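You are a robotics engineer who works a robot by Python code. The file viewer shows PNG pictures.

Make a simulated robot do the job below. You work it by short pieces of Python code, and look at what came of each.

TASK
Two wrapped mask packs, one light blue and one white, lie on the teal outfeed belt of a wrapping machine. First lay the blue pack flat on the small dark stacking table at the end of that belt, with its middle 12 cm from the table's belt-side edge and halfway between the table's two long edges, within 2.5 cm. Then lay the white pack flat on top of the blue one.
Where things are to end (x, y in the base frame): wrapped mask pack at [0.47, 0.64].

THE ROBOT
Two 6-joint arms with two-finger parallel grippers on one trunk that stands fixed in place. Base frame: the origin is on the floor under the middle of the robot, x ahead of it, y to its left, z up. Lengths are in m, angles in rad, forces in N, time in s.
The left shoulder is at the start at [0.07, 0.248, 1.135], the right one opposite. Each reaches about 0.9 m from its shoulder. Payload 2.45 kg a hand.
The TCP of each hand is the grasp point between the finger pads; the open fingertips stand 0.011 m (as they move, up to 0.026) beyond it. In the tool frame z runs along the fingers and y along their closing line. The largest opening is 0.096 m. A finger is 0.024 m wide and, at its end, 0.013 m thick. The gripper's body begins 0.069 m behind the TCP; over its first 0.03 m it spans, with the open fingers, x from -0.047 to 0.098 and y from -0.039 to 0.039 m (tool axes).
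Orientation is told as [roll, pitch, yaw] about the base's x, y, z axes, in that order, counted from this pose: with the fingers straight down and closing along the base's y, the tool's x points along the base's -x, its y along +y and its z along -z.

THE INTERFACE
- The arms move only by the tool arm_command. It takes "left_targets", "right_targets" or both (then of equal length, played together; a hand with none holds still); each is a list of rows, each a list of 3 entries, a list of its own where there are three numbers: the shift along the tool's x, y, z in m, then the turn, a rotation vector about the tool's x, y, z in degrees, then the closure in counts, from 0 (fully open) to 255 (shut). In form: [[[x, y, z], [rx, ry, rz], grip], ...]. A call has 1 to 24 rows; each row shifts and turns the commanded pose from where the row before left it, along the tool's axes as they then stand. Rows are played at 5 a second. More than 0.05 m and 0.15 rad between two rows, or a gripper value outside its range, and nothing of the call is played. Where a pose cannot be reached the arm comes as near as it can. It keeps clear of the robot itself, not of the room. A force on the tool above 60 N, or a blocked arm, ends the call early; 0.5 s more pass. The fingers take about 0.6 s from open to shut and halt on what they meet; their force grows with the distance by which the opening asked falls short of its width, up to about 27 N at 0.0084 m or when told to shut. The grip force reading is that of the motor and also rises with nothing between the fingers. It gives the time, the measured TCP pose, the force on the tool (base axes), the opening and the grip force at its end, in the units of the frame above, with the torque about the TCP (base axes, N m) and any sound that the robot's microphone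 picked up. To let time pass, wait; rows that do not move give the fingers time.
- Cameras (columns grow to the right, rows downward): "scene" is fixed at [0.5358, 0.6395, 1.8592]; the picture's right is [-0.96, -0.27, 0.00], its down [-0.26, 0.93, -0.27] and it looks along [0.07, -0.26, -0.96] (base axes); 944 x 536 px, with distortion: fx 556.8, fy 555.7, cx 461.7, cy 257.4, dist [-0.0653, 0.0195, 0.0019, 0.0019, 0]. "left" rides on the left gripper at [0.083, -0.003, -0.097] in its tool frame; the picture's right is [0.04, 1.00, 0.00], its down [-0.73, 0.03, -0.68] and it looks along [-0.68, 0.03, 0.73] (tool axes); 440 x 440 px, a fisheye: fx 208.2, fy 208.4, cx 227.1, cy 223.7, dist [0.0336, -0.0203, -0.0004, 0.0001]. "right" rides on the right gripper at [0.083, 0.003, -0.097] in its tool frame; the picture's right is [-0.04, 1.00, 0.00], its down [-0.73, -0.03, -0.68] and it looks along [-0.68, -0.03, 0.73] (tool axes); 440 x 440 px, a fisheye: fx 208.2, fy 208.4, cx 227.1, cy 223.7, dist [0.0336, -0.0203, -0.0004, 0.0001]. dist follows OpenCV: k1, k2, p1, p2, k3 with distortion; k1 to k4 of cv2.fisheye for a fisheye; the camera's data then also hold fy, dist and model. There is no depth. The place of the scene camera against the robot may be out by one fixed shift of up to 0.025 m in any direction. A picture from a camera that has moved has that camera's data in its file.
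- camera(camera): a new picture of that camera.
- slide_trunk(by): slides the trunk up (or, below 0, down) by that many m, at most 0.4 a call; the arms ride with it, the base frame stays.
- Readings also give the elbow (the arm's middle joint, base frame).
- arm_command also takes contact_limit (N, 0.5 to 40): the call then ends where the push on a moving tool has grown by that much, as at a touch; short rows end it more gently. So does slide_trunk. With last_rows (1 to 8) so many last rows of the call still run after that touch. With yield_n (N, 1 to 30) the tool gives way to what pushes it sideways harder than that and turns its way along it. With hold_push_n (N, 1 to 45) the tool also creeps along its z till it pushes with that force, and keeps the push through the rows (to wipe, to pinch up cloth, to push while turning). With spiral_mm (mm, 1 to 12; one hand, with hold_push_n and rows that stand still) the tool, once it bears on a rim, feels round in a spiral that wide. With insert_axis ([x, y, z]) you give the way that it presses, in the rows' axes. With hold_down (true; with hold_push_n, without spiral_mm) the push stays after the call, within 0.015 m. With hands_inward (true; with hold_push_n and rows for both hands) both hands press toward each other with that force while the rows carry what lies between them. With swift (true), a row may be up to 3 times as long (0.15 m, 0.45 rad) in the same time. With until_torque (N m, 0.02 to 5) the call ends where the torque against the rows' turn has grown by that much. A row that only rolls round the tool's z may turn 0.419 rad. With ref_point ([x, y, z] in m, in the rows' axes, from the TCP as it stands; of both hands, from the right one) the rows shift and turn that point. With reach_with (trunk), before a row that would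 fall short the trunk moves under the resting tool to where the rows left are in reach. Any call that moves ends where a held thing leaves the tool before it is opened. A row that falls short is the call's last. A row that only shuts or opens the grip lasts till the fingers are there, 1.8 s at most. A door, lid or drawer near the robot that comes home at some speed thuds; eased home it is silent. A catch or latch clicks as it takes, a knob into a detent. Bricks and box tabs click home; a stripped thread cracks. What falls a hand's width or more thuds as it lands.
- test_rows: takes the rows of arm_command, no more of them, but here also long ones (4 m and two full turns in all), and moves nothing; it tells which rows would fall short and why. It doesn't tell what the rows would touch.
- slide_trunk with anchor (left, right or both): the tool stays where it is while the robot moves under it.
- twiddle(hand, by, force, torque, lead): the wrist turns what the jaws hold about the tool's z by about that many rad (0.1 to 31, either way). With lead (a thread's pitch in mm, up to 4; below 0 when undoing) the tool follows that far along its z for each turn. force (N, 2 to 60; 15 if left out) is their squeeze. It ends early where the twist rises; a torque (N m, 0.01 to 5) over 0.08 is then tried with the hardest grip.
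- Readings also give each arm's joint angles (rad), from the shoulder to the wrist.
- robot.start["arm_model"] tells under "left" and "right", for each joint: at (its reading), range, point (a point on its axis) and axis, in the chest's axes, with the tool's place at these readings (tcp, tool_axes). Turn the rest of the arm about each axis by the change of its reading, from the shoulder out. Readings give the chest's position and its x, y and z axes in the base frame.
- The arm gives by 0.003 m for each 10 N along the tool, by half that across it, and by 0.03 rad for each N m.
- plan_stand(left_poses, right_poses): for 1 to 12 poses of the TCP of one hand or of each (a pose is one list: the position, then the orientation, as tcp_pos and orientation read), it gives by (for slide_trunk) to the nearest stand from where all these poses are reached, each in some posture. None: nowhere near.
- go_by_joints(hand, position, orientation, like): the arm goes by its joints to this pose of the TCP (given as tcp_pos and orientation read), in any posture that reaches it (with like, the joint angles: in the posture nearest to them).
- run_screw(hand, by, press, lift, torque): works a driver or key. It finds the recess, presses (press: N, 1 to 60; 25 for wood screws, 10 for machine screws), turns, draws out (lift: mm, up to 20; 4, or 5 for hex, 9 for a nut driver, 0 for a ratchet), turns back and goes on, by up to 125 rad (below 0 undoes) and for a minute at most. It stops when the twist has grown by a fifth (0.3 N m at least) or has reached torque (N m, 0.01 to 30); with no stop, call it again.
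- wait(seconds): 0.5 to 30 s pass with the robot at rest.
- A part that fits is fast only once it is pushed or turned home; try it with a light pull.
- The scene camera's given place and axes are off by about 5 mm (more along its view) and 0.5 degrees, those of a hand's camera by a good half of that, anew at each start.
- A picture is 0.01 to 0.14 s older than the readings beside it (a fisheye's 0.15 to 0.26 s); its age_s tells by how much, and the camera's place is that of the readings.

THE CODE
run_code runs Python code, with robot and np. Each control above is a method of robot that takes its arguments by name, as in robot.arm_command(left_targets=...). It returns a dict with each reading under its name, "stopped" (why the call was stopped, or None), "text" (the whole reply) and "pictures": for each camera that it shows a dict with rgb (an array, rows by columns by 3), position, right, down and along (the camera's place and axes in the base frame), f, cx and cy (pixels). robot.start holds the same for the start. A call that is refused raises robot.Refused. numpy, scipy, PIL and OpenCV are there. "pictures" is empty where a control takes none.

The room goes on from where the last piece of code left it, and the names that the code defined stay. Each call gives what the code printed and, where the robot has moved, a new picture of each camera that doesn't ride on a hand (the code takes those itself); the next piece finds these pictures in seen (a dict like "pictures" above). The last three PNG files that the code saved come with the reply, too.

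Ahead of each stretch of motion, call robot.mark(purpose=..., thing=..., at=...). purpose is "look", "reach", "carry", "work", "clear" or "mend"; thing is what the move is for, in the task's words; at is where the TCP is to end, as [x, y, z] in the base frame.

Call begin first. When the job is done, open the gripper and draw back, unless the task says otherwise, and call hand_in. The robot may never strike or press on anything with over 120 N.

Request:
begin()

```text
The code runs in /workdir/runs/start0.
time_s: 0.0
left_tcp_pos: [0.4499, 0.5015, 1.077]
left_orientation: [-0.003, 0.0, 0.001]
left_force: [0.3, 0.5, -0.4]
left_wrist_torque: [0.04, 0.01, 0.02]
left_finger_gap: 0.096
left_grip_force: 0.1
left_joint angles: [2.958, 0.852, 0.0, 1.815, -0.906, -1.229, 0.195]
left_elbow: [0.1451, 0.5328, 1.3723]
right_tcp_pos: [0.6485, 0.0097, 1.2066]
right_orientation: [-0.001, 0.001, 0.001]
right_force: [0.0, -0.5, 0.4]
right_wrist_torque: [0.01, -0.02, 0.03]
right_finger_gap: 0.0962
right_grip_force: 0.1
right_joint angles: [2.04, -0.379, 0.0, 0.021, 0.183, -1.981, 0.415]
right_elbow: [0.3943, -0.1084, 1.2635]
trunk travel left (down, up): [-0.619, 0.221]
chest position: [0.0048, 0.0025, 1.1356]
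chest axes: [[1.0, 0.0004, -0.0037], [-0.0004, 1.0, -0.0023], [0.0037, 0.0023, 1.0]]
at 0 s; pictures: scene
```

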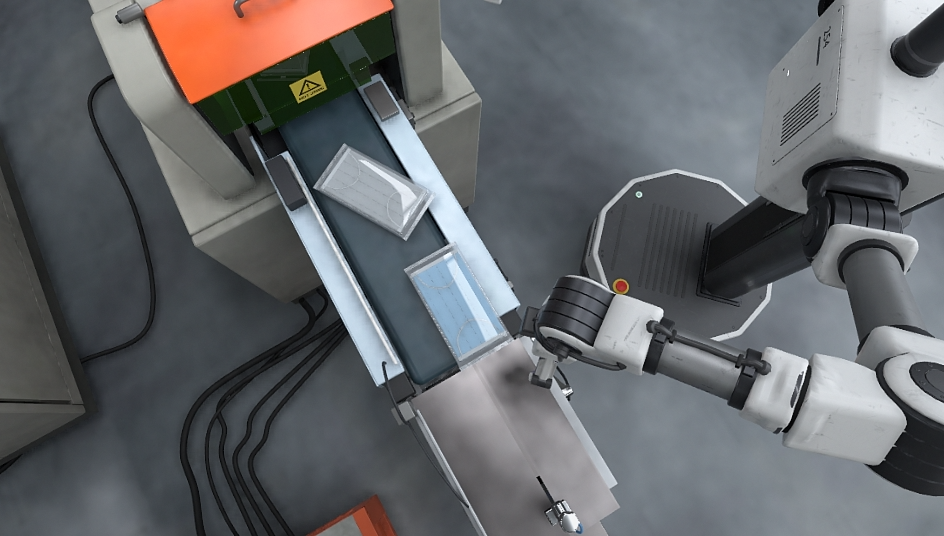

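```python
from PIL import Image
import cv2
print({k:v for k,v in robot.start.items() if k not in('pictures',)})
P={}
for c in ['scene','left','right']:
    r=robot.camera(camera=c)
    p=r['pictures'][c]; P[c]=p
    print(c,{k:v for k,v in p.items() if k!='rgb'})
im=Image.fromarray(P['scene']['rgb']).crop((240,100,680,536)).resize((1320,1308),Image.LANCZOS); im.save('s.png')
Image.fromarray(P['left']['rgb']).resize((1100,1100),Image.LANCZOS).save('l.png')
Image.fromarray(P['right']['rgb']).resize((1100,1100),Image.LANCZOS).save('r.png')
```

```text
{'stopped': None, 'text': 'time_s: 0.0\nleft_tcp_pos: [0.4499, 0.5015, 1.077]\nleft_orientation: [-0.003, 0.0, 0.001]\nleft_force: [0.3, 0.5, -0.4]\nleft_wrist_torque: [0.04, 0.01, 0.02]\nleft_finger_gap: 0.096\nleft_grip_force: 0.1\nleft_joint angles: [2.958, 0.852, 0.0, 1.815, -0.906, -1.229, 0.195]\nleft_elbow: [0.1451, 0.5328, 1.3723]\nright_tcp_pos: [0.6485, 0.0097, 1.2066]\nright_orientation: [-0.001, 0.001, 0.001]\nright_force: [0.0, -0.5, 0.4]\nright_wrist_torque: [0.01, -0.02, 0.03]\nright_finger_gap: 0.0962\nright_grip_force: 0.1\nright_joint angles: [2.04, -0.379, 0.0, 0.021, 0.183, -1.981, 0.415]\nright_elbow: [0.3943, -0.1084, 1.2635]\ntrunk travel left (down, up): [-0.619, 0.221]\nchest position: [0.0048, 0.0025, 1.1356]\nchest axes: [[1.0, 0.0004, -0.0037], [-0.0004, 1.0, -0.0023], [0.0037, 0.0023, 1.0]]', 'time_s': 0.0, 'left_tcp_pos': [0.4499, 0.5015, 1.077], 'left_orientation': [-0.003, 0.0, 0.001], 'left_force': [0.3, 0.5, -0.4], 'left_wrist_torque': [0.04, 0.01, 0.02], 'left_finger_gap': 0.096, 'left_grip_force': 0.1, 'left_joint angles': [2.958, 0.852, 0.0, 1.815, -0.906, -1.229, 0.195], 'left_elbow': [0.1451, 0.5328, 1.3723], 'right_tcp_pos': [0.6485, 0.0097, 1.2066], 'right_orientation': [-0.001, 0.001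, 0.001], 'right_force': [0.0, -0.5, 0.4], 'right_wrist_torque': [0.01, -0.02, 0.03], 'right_finger_gap': 0.0962, 'right_grip_force': 0.1, 'right_joint angles': [2.04, -0.379, 0.0, 0.021, 0.183, -1.981, 0.415], 'right_elbow': [0.3943, -0.1084, 1.2635], 'trunk travel left (down, up)': [-0.619, 0.221], 'chest position': [0.0048, 0.0025, 1.1356], 'chest axes': [[1.0, 0.0004, -0.0037], [-0.0004, 1.0, -0.0023], [0.0037, 0.0023, 1.0]], 'arm_model': {'left': {'at': [2.95798, 0.85242, 0.0, 1.81532, -0.90513, -1.22784, 0.19548], 'range': [[-1.15192, 2.96706], [-0.40143, 2.56563], [0.0, 0.0], [0.03491, 2.51327], [-2.86234, 2.86234], [-2.00713, 2.00713], [-3.00197, 3.00197]], 'point': [[0.0658, 0.1733, 0.0009], [0.0658, 0.2456, 0.0011], [0.0791, 0.3303, 0.0743], [0.1406, 0.528, 0.2395], [0.2437, 0.5325, 0.2247], [0.4397, 0.4941, 0.1547], [0.44, 0.4943, 0.0997]], 'axis': [[0.0, -1.0, -0.0023], [-0.9839, -0.0004, 0.179], [0.0, 0.0, 0.0], [-0.1348, 0.6599, -0.7392], [-0.9261, 0.1815, 0.3308], [-0.194, -0.981, -0.0048], [-0.0066, -0.0036, 1.0]], 'slides': [False, False, False, False, False, False, False], 'tcp': [0.441, 0.4949, -0.0519], 'tool_axes': [[-1.0, -0.0003, -0.0066], [-0.0003, 1.0, 0.0036], [0.0066, 0.0036, -1.0]]}, 'right': {'at': [2.03977, -0.37943, 0.0, 0.02112, 0.18343, -1.98095, 0.41591], 'range': [[-1.15192, 2.96706], [-0.40143, 2.56563], [0.0, 0.0], [0.03491, 2.51327], [-2.86234, 2.86234], [-2.00713, 2.00713], [-3.00197, 3.00197]], 'point': [[0.0658, -0.1785, 0.0001], [0.0658, -0.2508, -0.0001], [0.159, -0.2092, 0.0477], [0.3907, -0.1119, 0.1316], [0.4604, -0.075, 0.1998], [0.6374, 0.0032, 0.2854], [0.6378, 0.0034, 0.2304]], 'axis': [[0.0, -1.0, -0.0023], [0.4553, 0.002, -0.8903], [0.0, 0.0, 0.0], [-0.3298, 0.9292, -0.1665], [0.8364, 0.3694, 0.4049], [0.4041, -0.9147,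 -0.0002], [0.0061, 0.0029, -1.0]], 'slides': [False, False, False, False, False, False, False], 'tcp': [0.6387, 0.0038, 0.0788], 'tool_axes': [[-1.0, 0.0, -0.0061], [0.0, 1.0, 0.0029], [0.0061, 0.0029, -1.0]]}}}
scene {'position': array([0.5358, 0.6395, 1.8592]), 'right': array([-0.9626, -0.2709,  0.    ]), 'down': array([-0.2606,  0.9259, -0.2735]), 'along': array([ 0.0741, -0.2633, -0.9619]), 'f': 556.8, 'cx': 461.7, 'cy': 257.4, 'fy': 555.7, 'dist': array([-0.0653,  0.0195,  0.0019,  0.0019,  0.    ]), 'model': 'radial', 'age_s': 0.077}
left {'position': array([0.365 , 0.4983, 1.1738]), 'right': array([-0.0403,  0.9992, -0.0012]), 'down': array([0.734 , 0.0304, 0.6784]), 'along': array([ 0.6779,  0.0264, -0.7346]), 'f': 208.2, 'cx': 227.1, 'cy': 223.7, 'fy': 208.4, 'dist': array([ 0.0336, -0.0203, -0.0004,  0.0001]), 'model': 'fisheye', 'age_s': 0.175}
right {'position': array([0.5657, 0.0114, 1.3046]), 'right': array([ 0.0394,  0.9992, -0.001 ]), 'down': array([ 0.7344, -0.0282,  0.6782]), 'along': array([ 0.6776, -0.0274, -0.7349]), 'f': 208.2, 'cx': 227.1, 'cy': 223.7, 'fy': 208.4, 'dist': array([ 0.0336, -0.0203, -0.0004,  0.0001]), 'model': 'fisheye', 'age_s': 0.207}
at 0 s; pictures: s.png, l.png, r.png
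```

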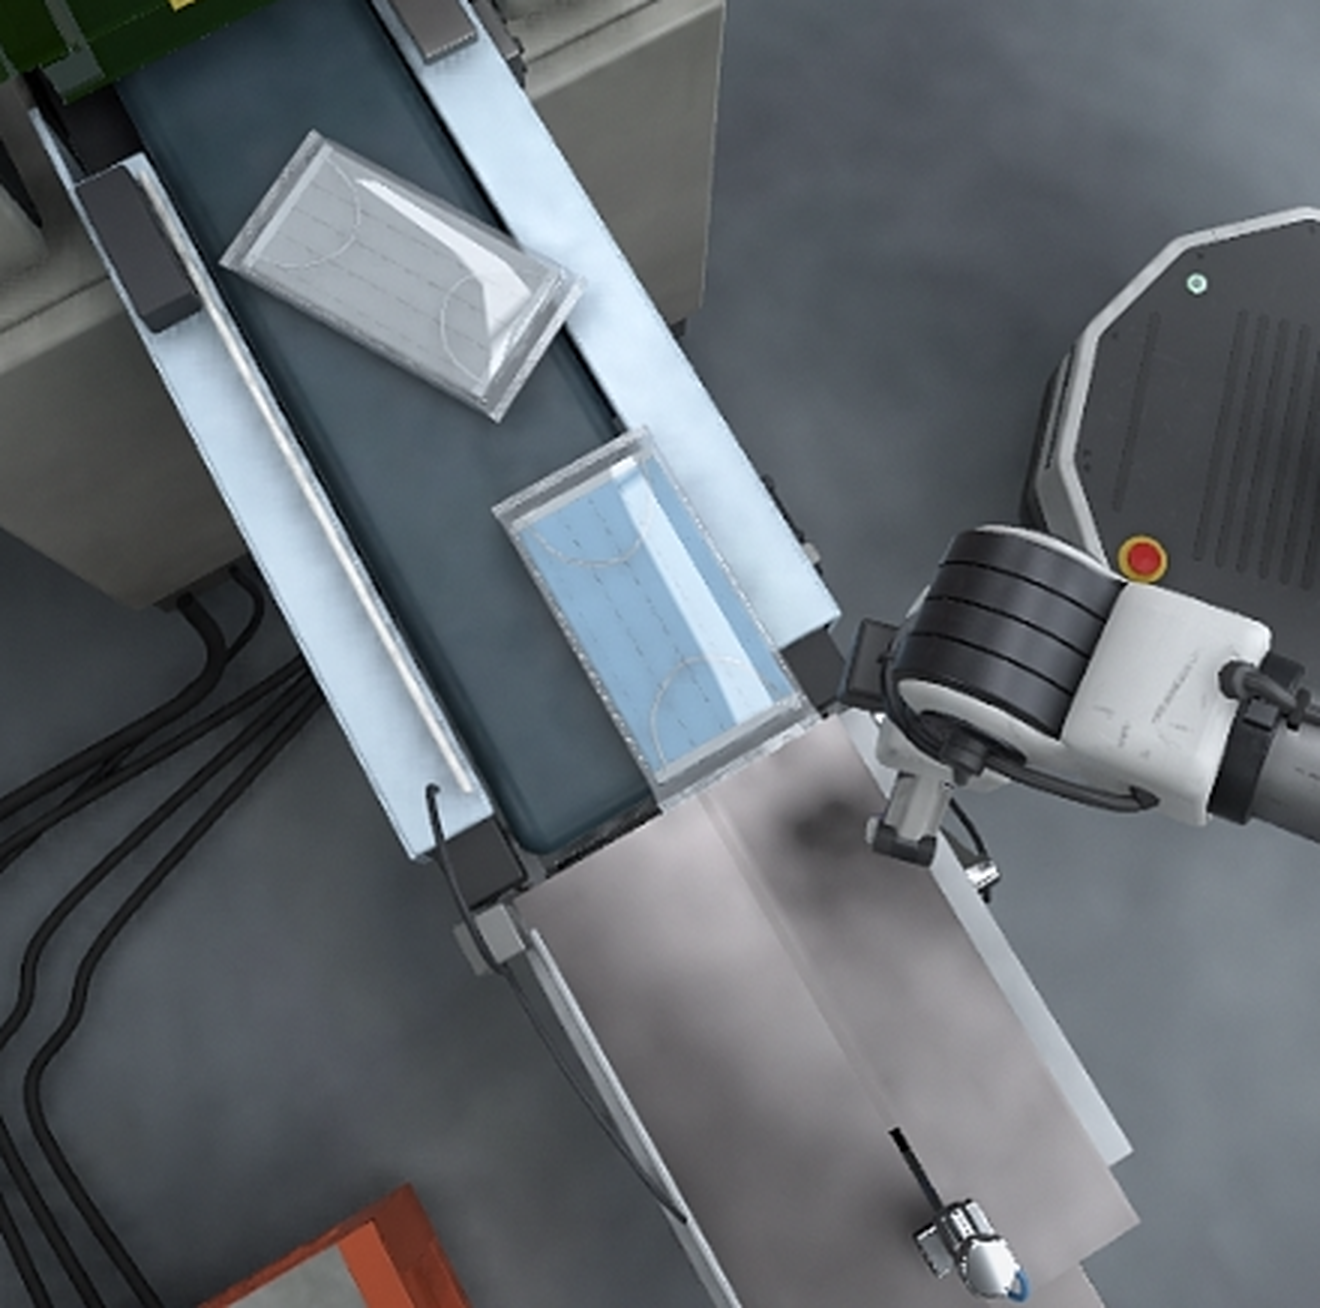

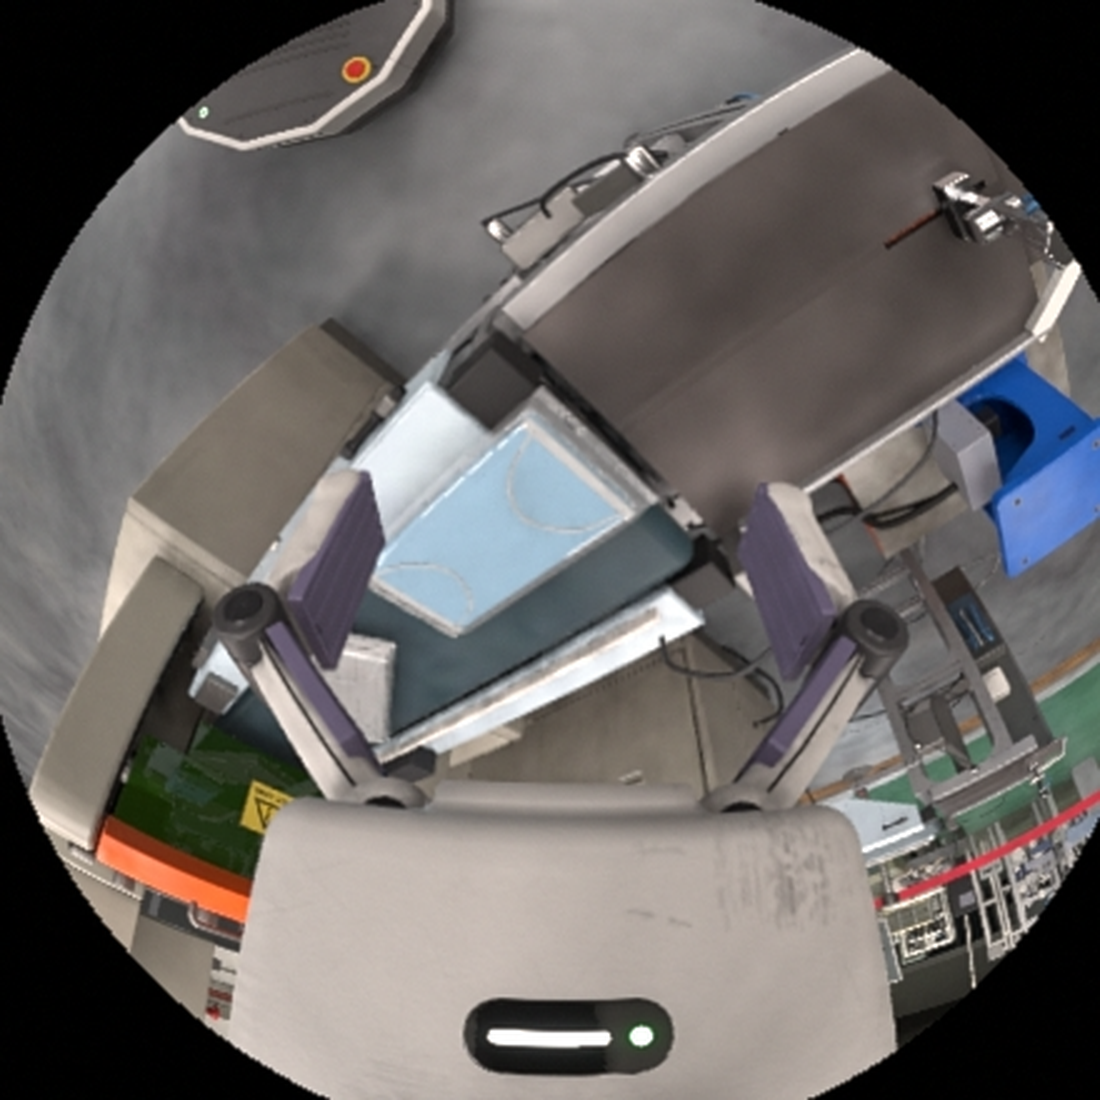

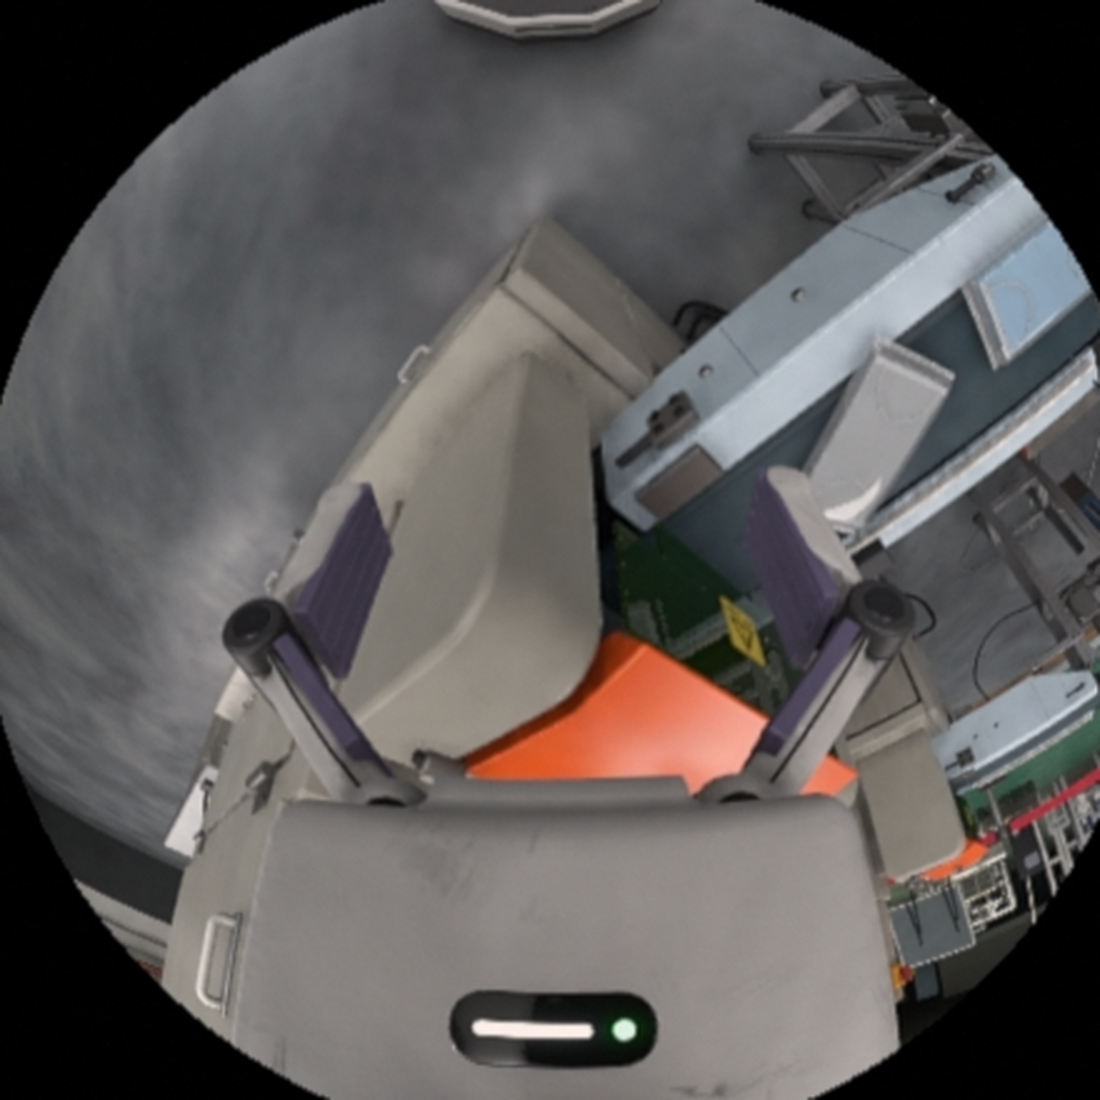

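```python
def Kof(p): return np.array([[p['f'],0,p['cx']],[0,p['fy'],p['cy']],[0,0,1.]])
def Rof(p): return np.stack([p['right'],p['down'],p['along']],1)
def ray(p,uv):
    a=np.array(uv,float).reshape(1,1,2)
    if p['model']=='fisheye': n=cv2.fisheye.undistortPoints(a,Kof(p),np.array(p['dist'],float))
    else: n=cv2.undistortPoints(a,Kof(p),np.array(p['dist'],float))
    d=Rof(p)@np.array([*n.ravel(),1]); return np.array(p['position']),d/np.linalg.norm(d)
def proj(p,X):
    X=np.atleast_2d(X); c=(X-p['position'])@Rof(p)
    if p['model']=='fisheye':
        r=np.hypot(c[:,0],c[:,1]); th=np.arctan2(r,c[:,2]); k=p['dist']
        td=th*(1+k[0]*th**2+k[1]*th**4+k[2]*th**6+k[3]*th**8)
        return np.stack([p['f']*td*c[:,0]/r+p['cx'],p['fy']*td*c[:,1]/r+p['cy']],1)
    return cv2.projectPoints(c,np.zeros(3),np.zeros(3),Kof(p),np.array(p['dist'],float))[0].reshape(-1,2)
def onz(p,uv,z):
    o,d=ray(p,uv); return o+d*(z-o[2])/d[2]
def tri(obs):
    A=np.zeros((3,3));b=np.zeros(3);rs=[ray(p,uv) for p,uv in obs]
    for o,d in rs:
        M=np.eye(3)-np.outer(d,d);A+=M;b+=M@o
    X=np.linalg.solve(A,b)
    return X,[np.linalg.norm(np.cross(X-o,d)) for o,d in rs]
from PIL import ImageDraw
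def crop(p,box,s,name,step=10):
    im=Image.fromarray(p['rgb']).crop(box).resize(((box[2]-box[0])*s,(box[3]-box[1])*s),Image.BICUBIC)
    d=ImageDraw.Draw(im)
    for u in range((box[0]//step+1)*step,box[2],step):
        x=(u-box[0]+.5)*s; d.line([x,0,x,8],fill='yellow'); d.text((x-8,10),str(u),fill='yellow')
    for v in range((box[1]//step+1)*step,box[3],step):
        y=(v-box[1]+.5)*s; d.line([0,y,8,y],fill='yellow'); d.text((10,y-5),str(v),fill='yellow')
    im.save(name)
crop(P['scene'],(300,130,540,390),5,'s.png')
crop(P['left'],(120,110,300,310),6,'l.png')
crop(P['right'],(300,70,440,230),8,'r.png')
```

```text
at 0 s; pictures: s.png, l.png, r.png
```

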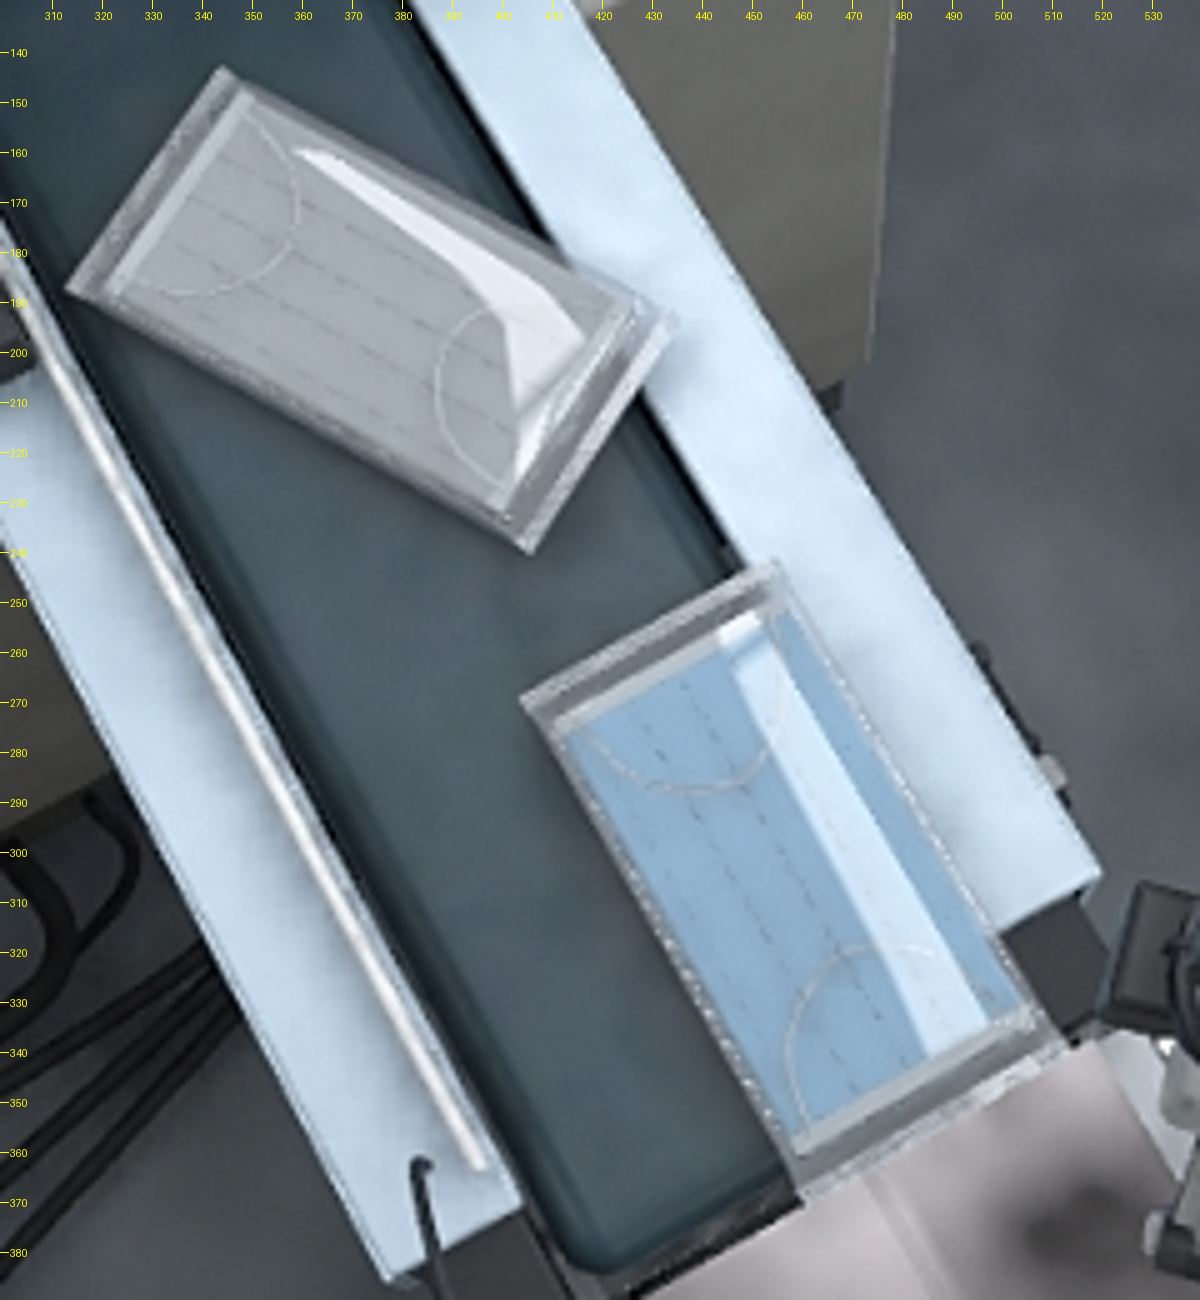

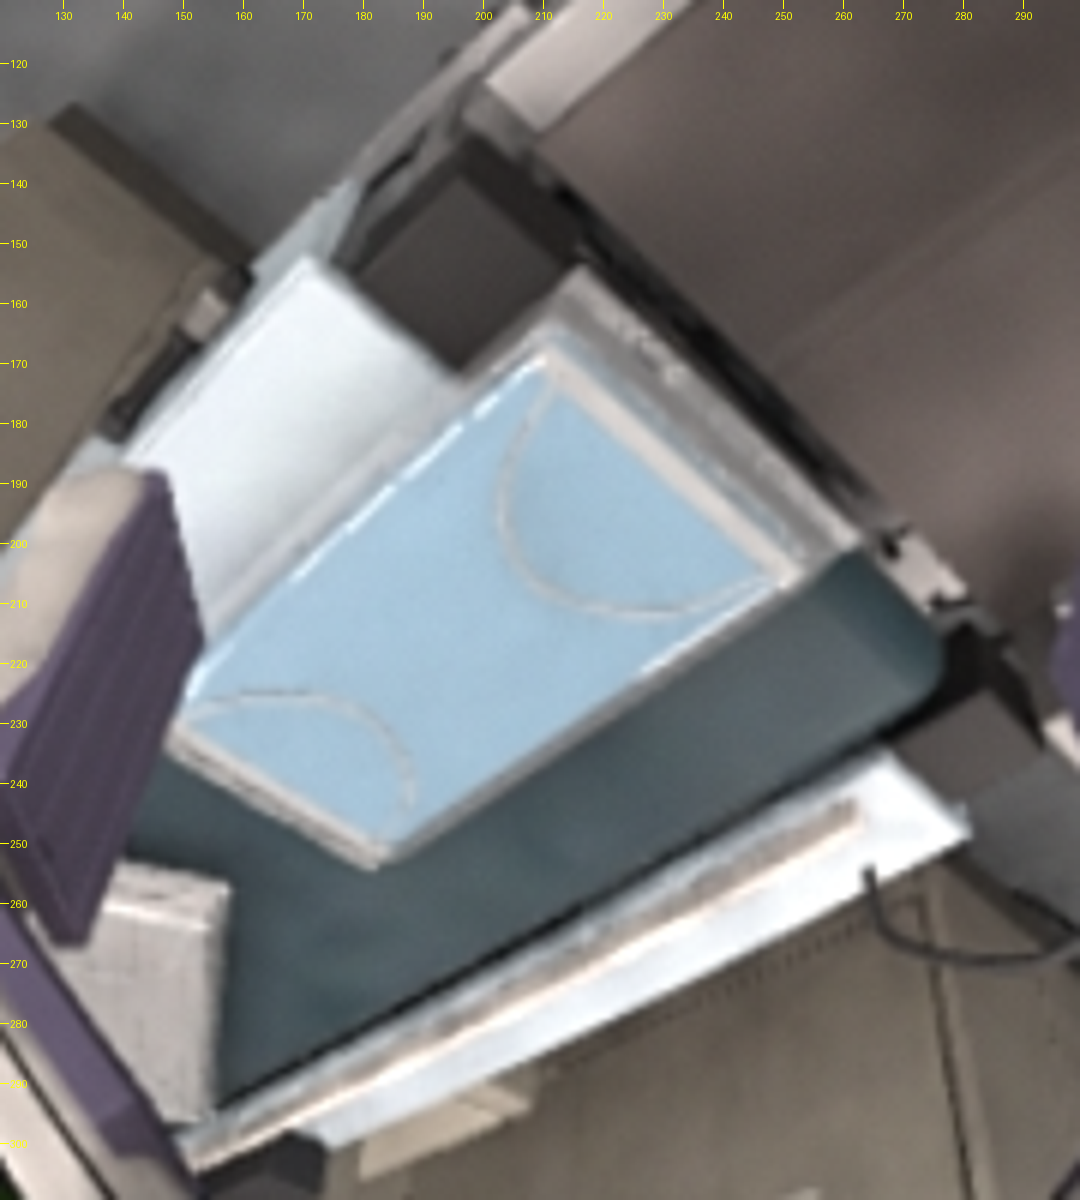

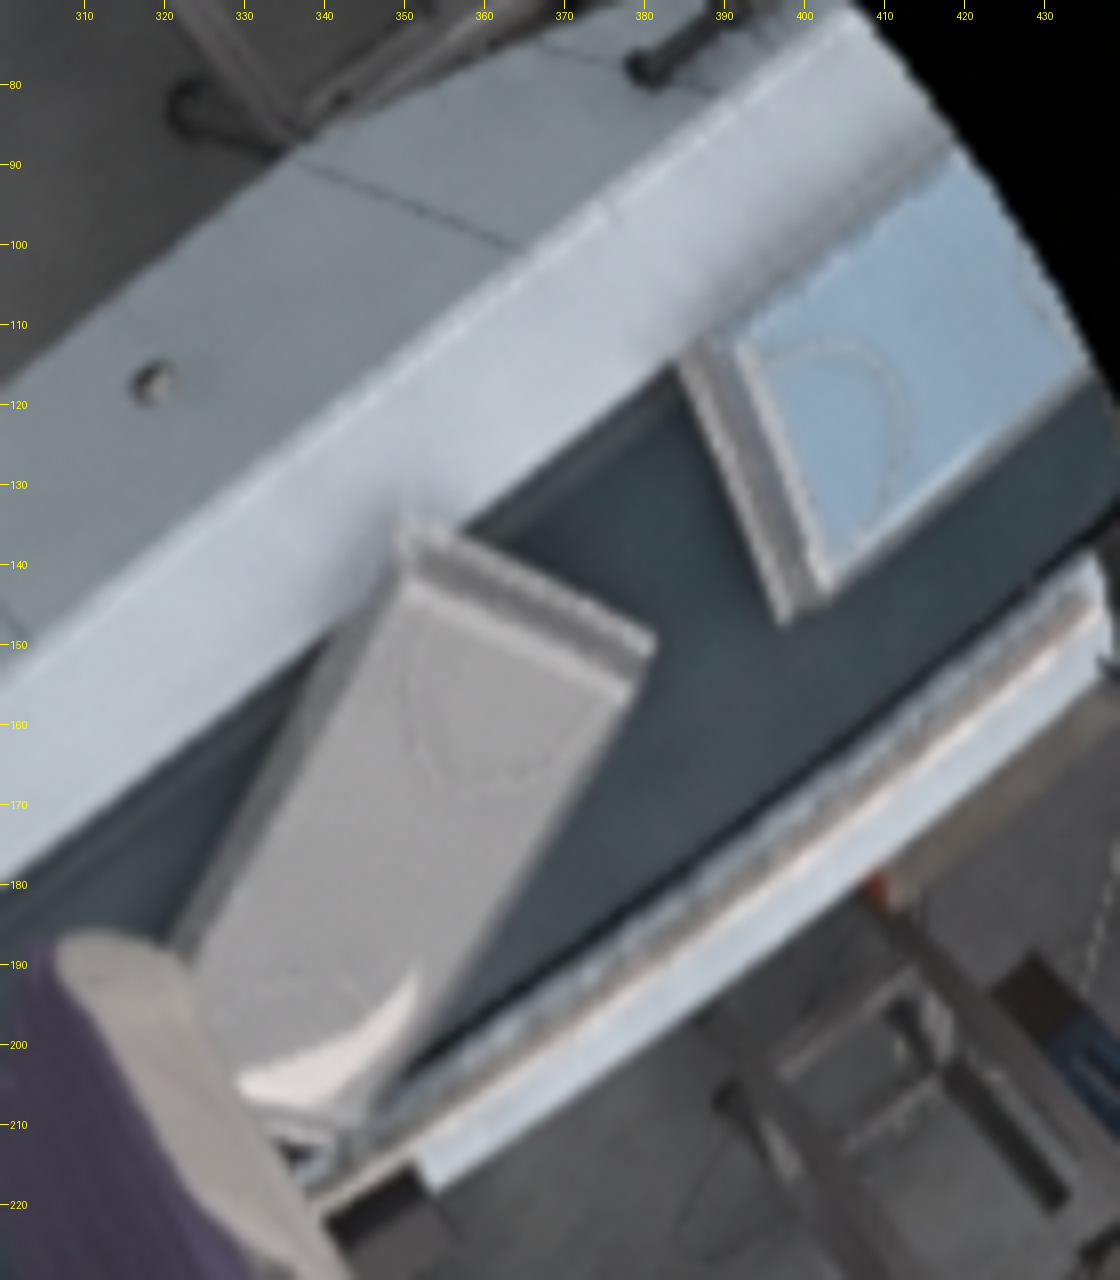

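```python
S=lambda x,y:(P['scene'],(300+x/5-.5,130+y/5-.5))
L=lambda x,y:(P['left'],(120+x/6-.5,110+y/6-.5))
R=lambda x,y:(P['right'],(300+x/8-.5,70+y/8-.5))
pts={
'b_far_up':[S(519,702),L(374,871),R(783,629)],
'b_near_up':[S(775,560),R(672,360)],
'b_near_dn':[S(1067,1050),L(582,263)],
'b_far_dn':[S(805,1205),L(862,543)],
'bm_far_up':[S(553,722),L(385,850),R(824,598)],
'bm_near_up':[S(782,598),R(735,345)],
'bm_near_dn':[S(1033,1022),L(549,345)],
'bm_far_dn':[S(803,1157),L(802,576)],
'w_dn_far':[S(530,554),L(230,884),R(657,640)],
'w_dn_near':[S(680,318),R(405,513)],
'wm_dn_far':[S(500,510),R(632,687)],
'wm_dn_near':[S(637,303),R(410,577)],
'frame_near':[S(1102,875),L(308,254)],
'frame_far':[S(388,1282),L(970,832)],
'frame_far_in':[S(521,1205),L(884,750),R(1091,553)],
'rod':[S(482,1168),L(860,812),R(1093,603)],
}
for k,o in pts.items():
    X,e=tri(o); print(k,X.round(4),np.round(e,4))
    if len(o)==3: print('    LR',*[np.round(a,4) for a in tri(o[1:])])
```

```text
b_far_up [0.7018 0.4227 0.9049] [0.0058 0.0055 0.0019]
    LR [0.6992 0.418  0.9087] [0.0007 0.0007]
b_near_up [0.6285 0.3518 0.9   ] [0.0018 0.0018]
b_near_dn [0.4855 0.4908 0.8949] [0.0032 0.0032]
b_far_dn [0.5588 0.5671 0.903 ] [0.0031 0.0031]
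bm_far_up [0.6863 0.4289 0.9105] [0.0048 0.0049 0.0012]
    LR [0.6835 0.425  0.9138] [0.0008 0.0008]
bm_near_up [0.6197 0.3673 0.9082] [0.0034 0.0034]
bm_near_dn [0.4999 0.4854 0.9101] [0.0047 0.0047]
bm_far_dn [0.5638 0.5515 0.9119] [0.0042 0.0042]
w_dn_far [0.7127 0.3692 0.9064] [0.0064 0.0059 0.0023]
    LR [0.7091 0.3647 0.9105] [0.0003 0.0003]
w_dn_near [0.6878 0.2711 0.9003] [0.0023 0.0023]
wm_dn_far [0.7283 0.363  0.9075] [0.002 0.002]
wm_dn_near [0.7037 0.2725 0.9077] [0.0022 0.0022]
frame_near [0.4872 0.4245 0.8885] [0.0049 0.0049]
frame_far [0.689  0.6294 0.8919] [0.0039 0.0039]
frame_far_in [0.6505 0.5918 0.89  ] [0.004  0.0043 0.0028]
    LR [0.6472 0.5861 0.8945] [0.0007 0.0007]
rod [0.6653 0.5843 0.9038] [0.0039 0.0042 0.0028]
    LR [0.6621 0.5789 0.9078] [0.0009 0.0009]
at 0 s; pictures: none, as the robot has not moved
```

```python
def snap(c,n=6):
    a=[];
    for i in range(n):
        p=robot.camera(camera=c)['pictures'][c]; a.append(p['rgb'].astype(float))
    p=dict(p); p['rgb']=np.mean(a,0).round().astype(np.uint8); return p
for c in P: P[c]=snap(c,8)
crop(P['scene'],(390,230,530,385),9,'s.png')
crop(P['scene'],(300,130,450,250),9,'s2.png')
crop(P['scene'],(380,310,640,536),5,'s3.png')
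```

```text
at 0 s; pictures: s.png, s2.png, s3.png
```

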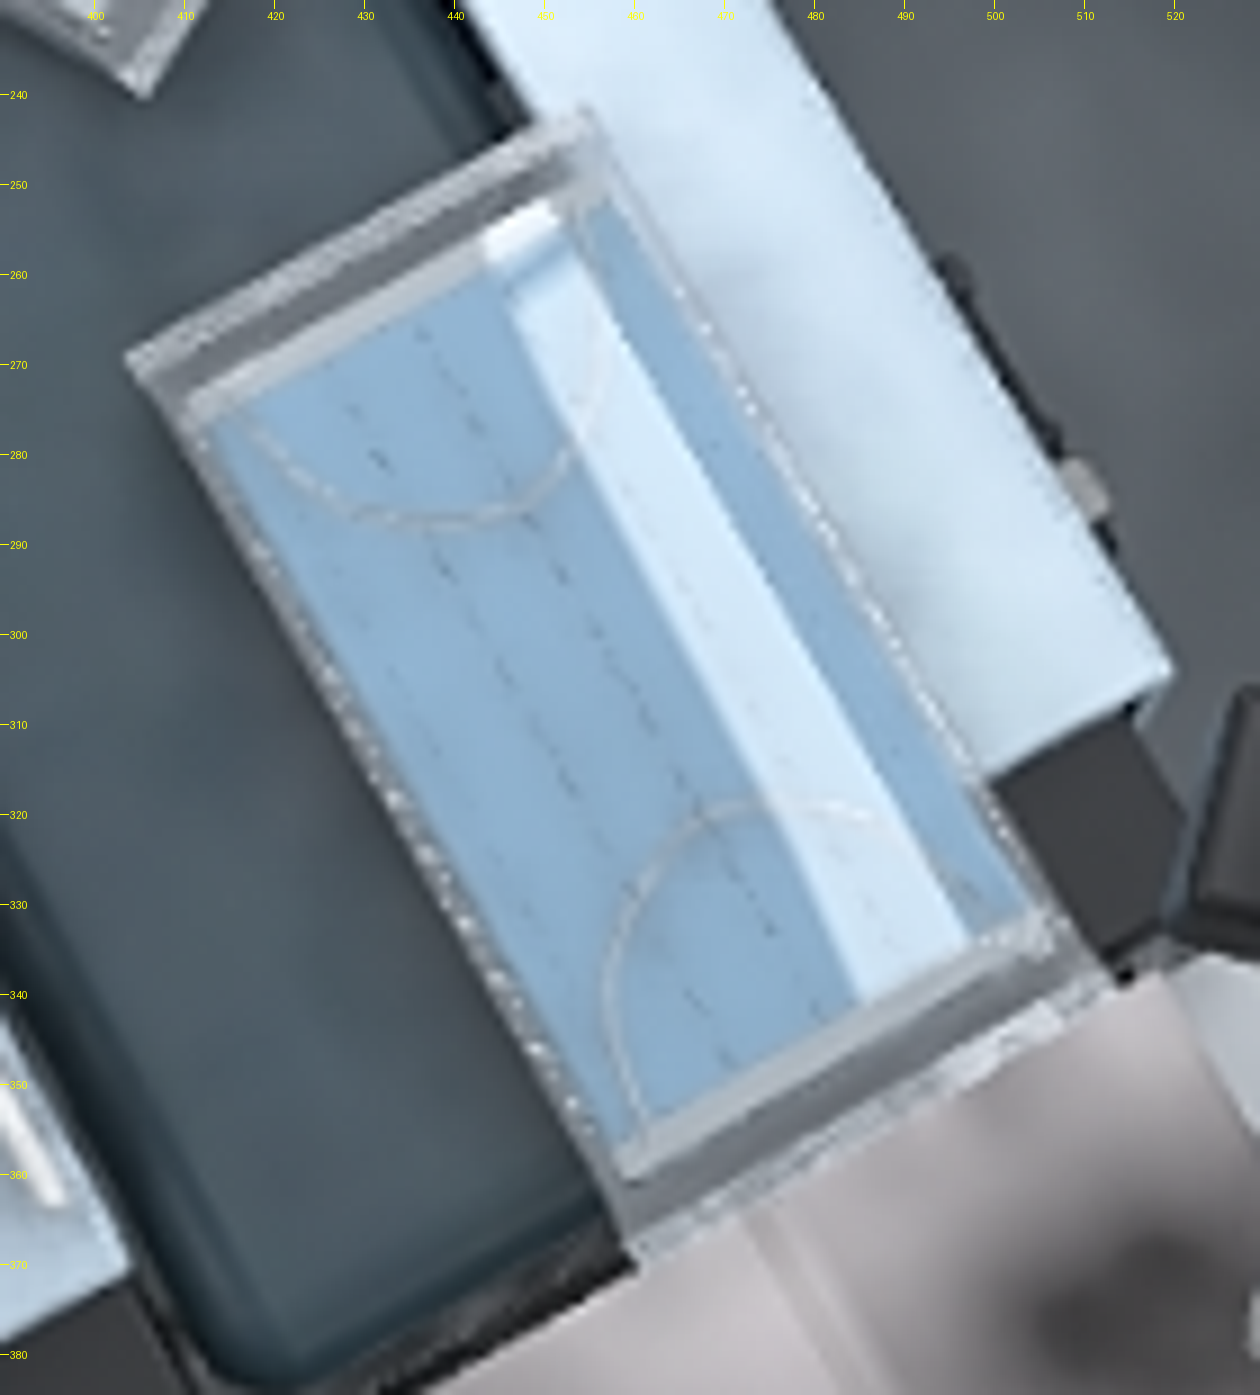

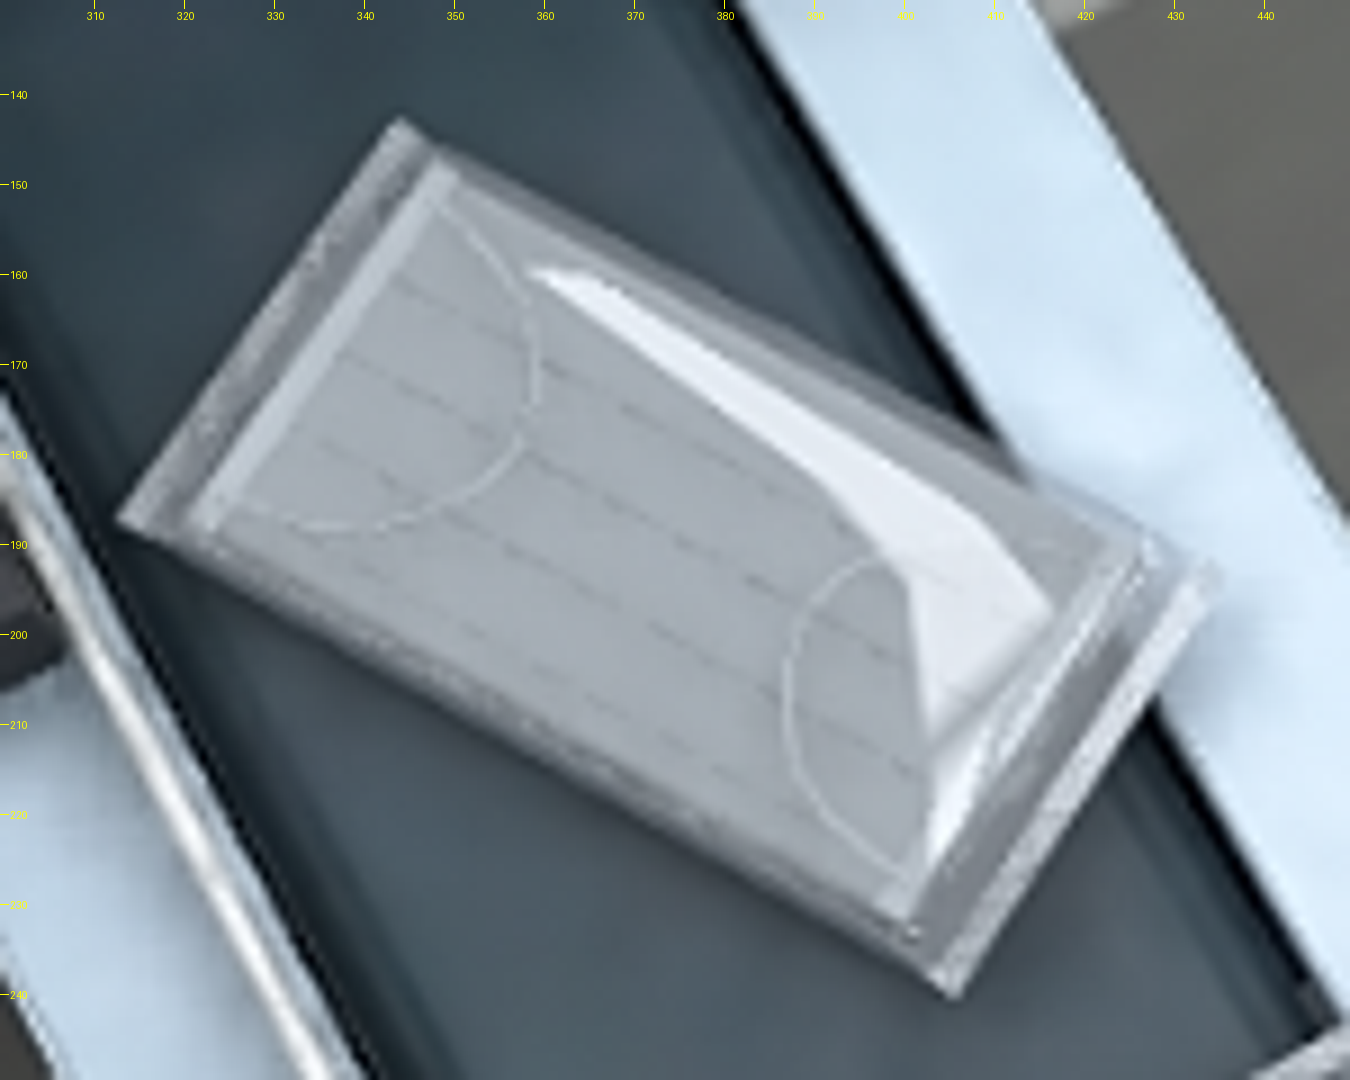

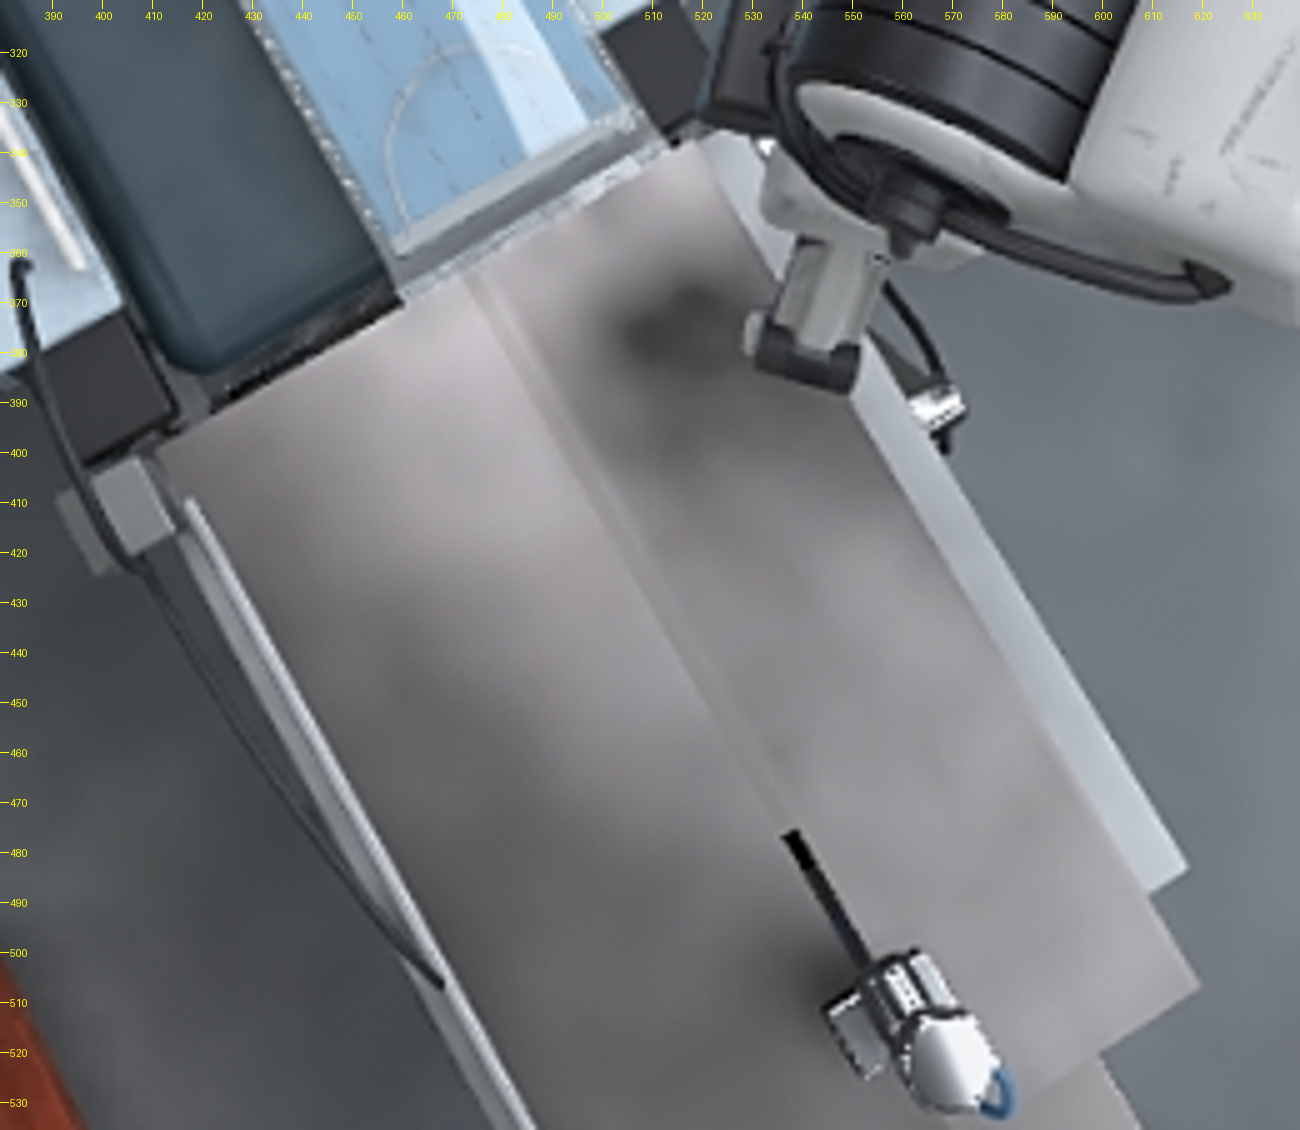

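```python
crop(P['left'],(180,10,440,230),5,'l.png')
def rectify(p,target,f,w,h,up=(0,0,1)):
    a=np.array(target)-p['position'];a/=np.linalg.norm(a)
    r=np.cross(a,up);r/=np.linalg.norm(r);d=np.cross(a,r)
    u,v=np.meshgrid(np.arange(w),np.arange(h))
    X=p['position']+a+((u-w/2)/f)[...,None]*r+((v-h/2)/f)[...,None]*d
    m=proj(p,X.reshape(-1,3)).reshape(h,w,2).astype(np.float32)
    rgb=cv2.remap(p['rgb'],m[...,0],m[...,1],cv2.INTER_CUBIC)
    return dict(rgb=rgb,position=p['position'],right=r,down=d,along=a,f=f,fy=f,cx=w/2,cy=h/2,dist=np.zeros(5),model='radial')
qL=rectify(P['left'],[0.57,0.48,0.89],1200,1200,1000); Image.fromarray(qL['rgb']).save('l2.png')
qR=rectify(P['right'],[0.72,0.3,0.89],1200,1200,1000); Image.fromarray(qR['rgb']).save('r2.png')
```

```text
at 0 s; pictures: l.png, l2.png, r2.png
```

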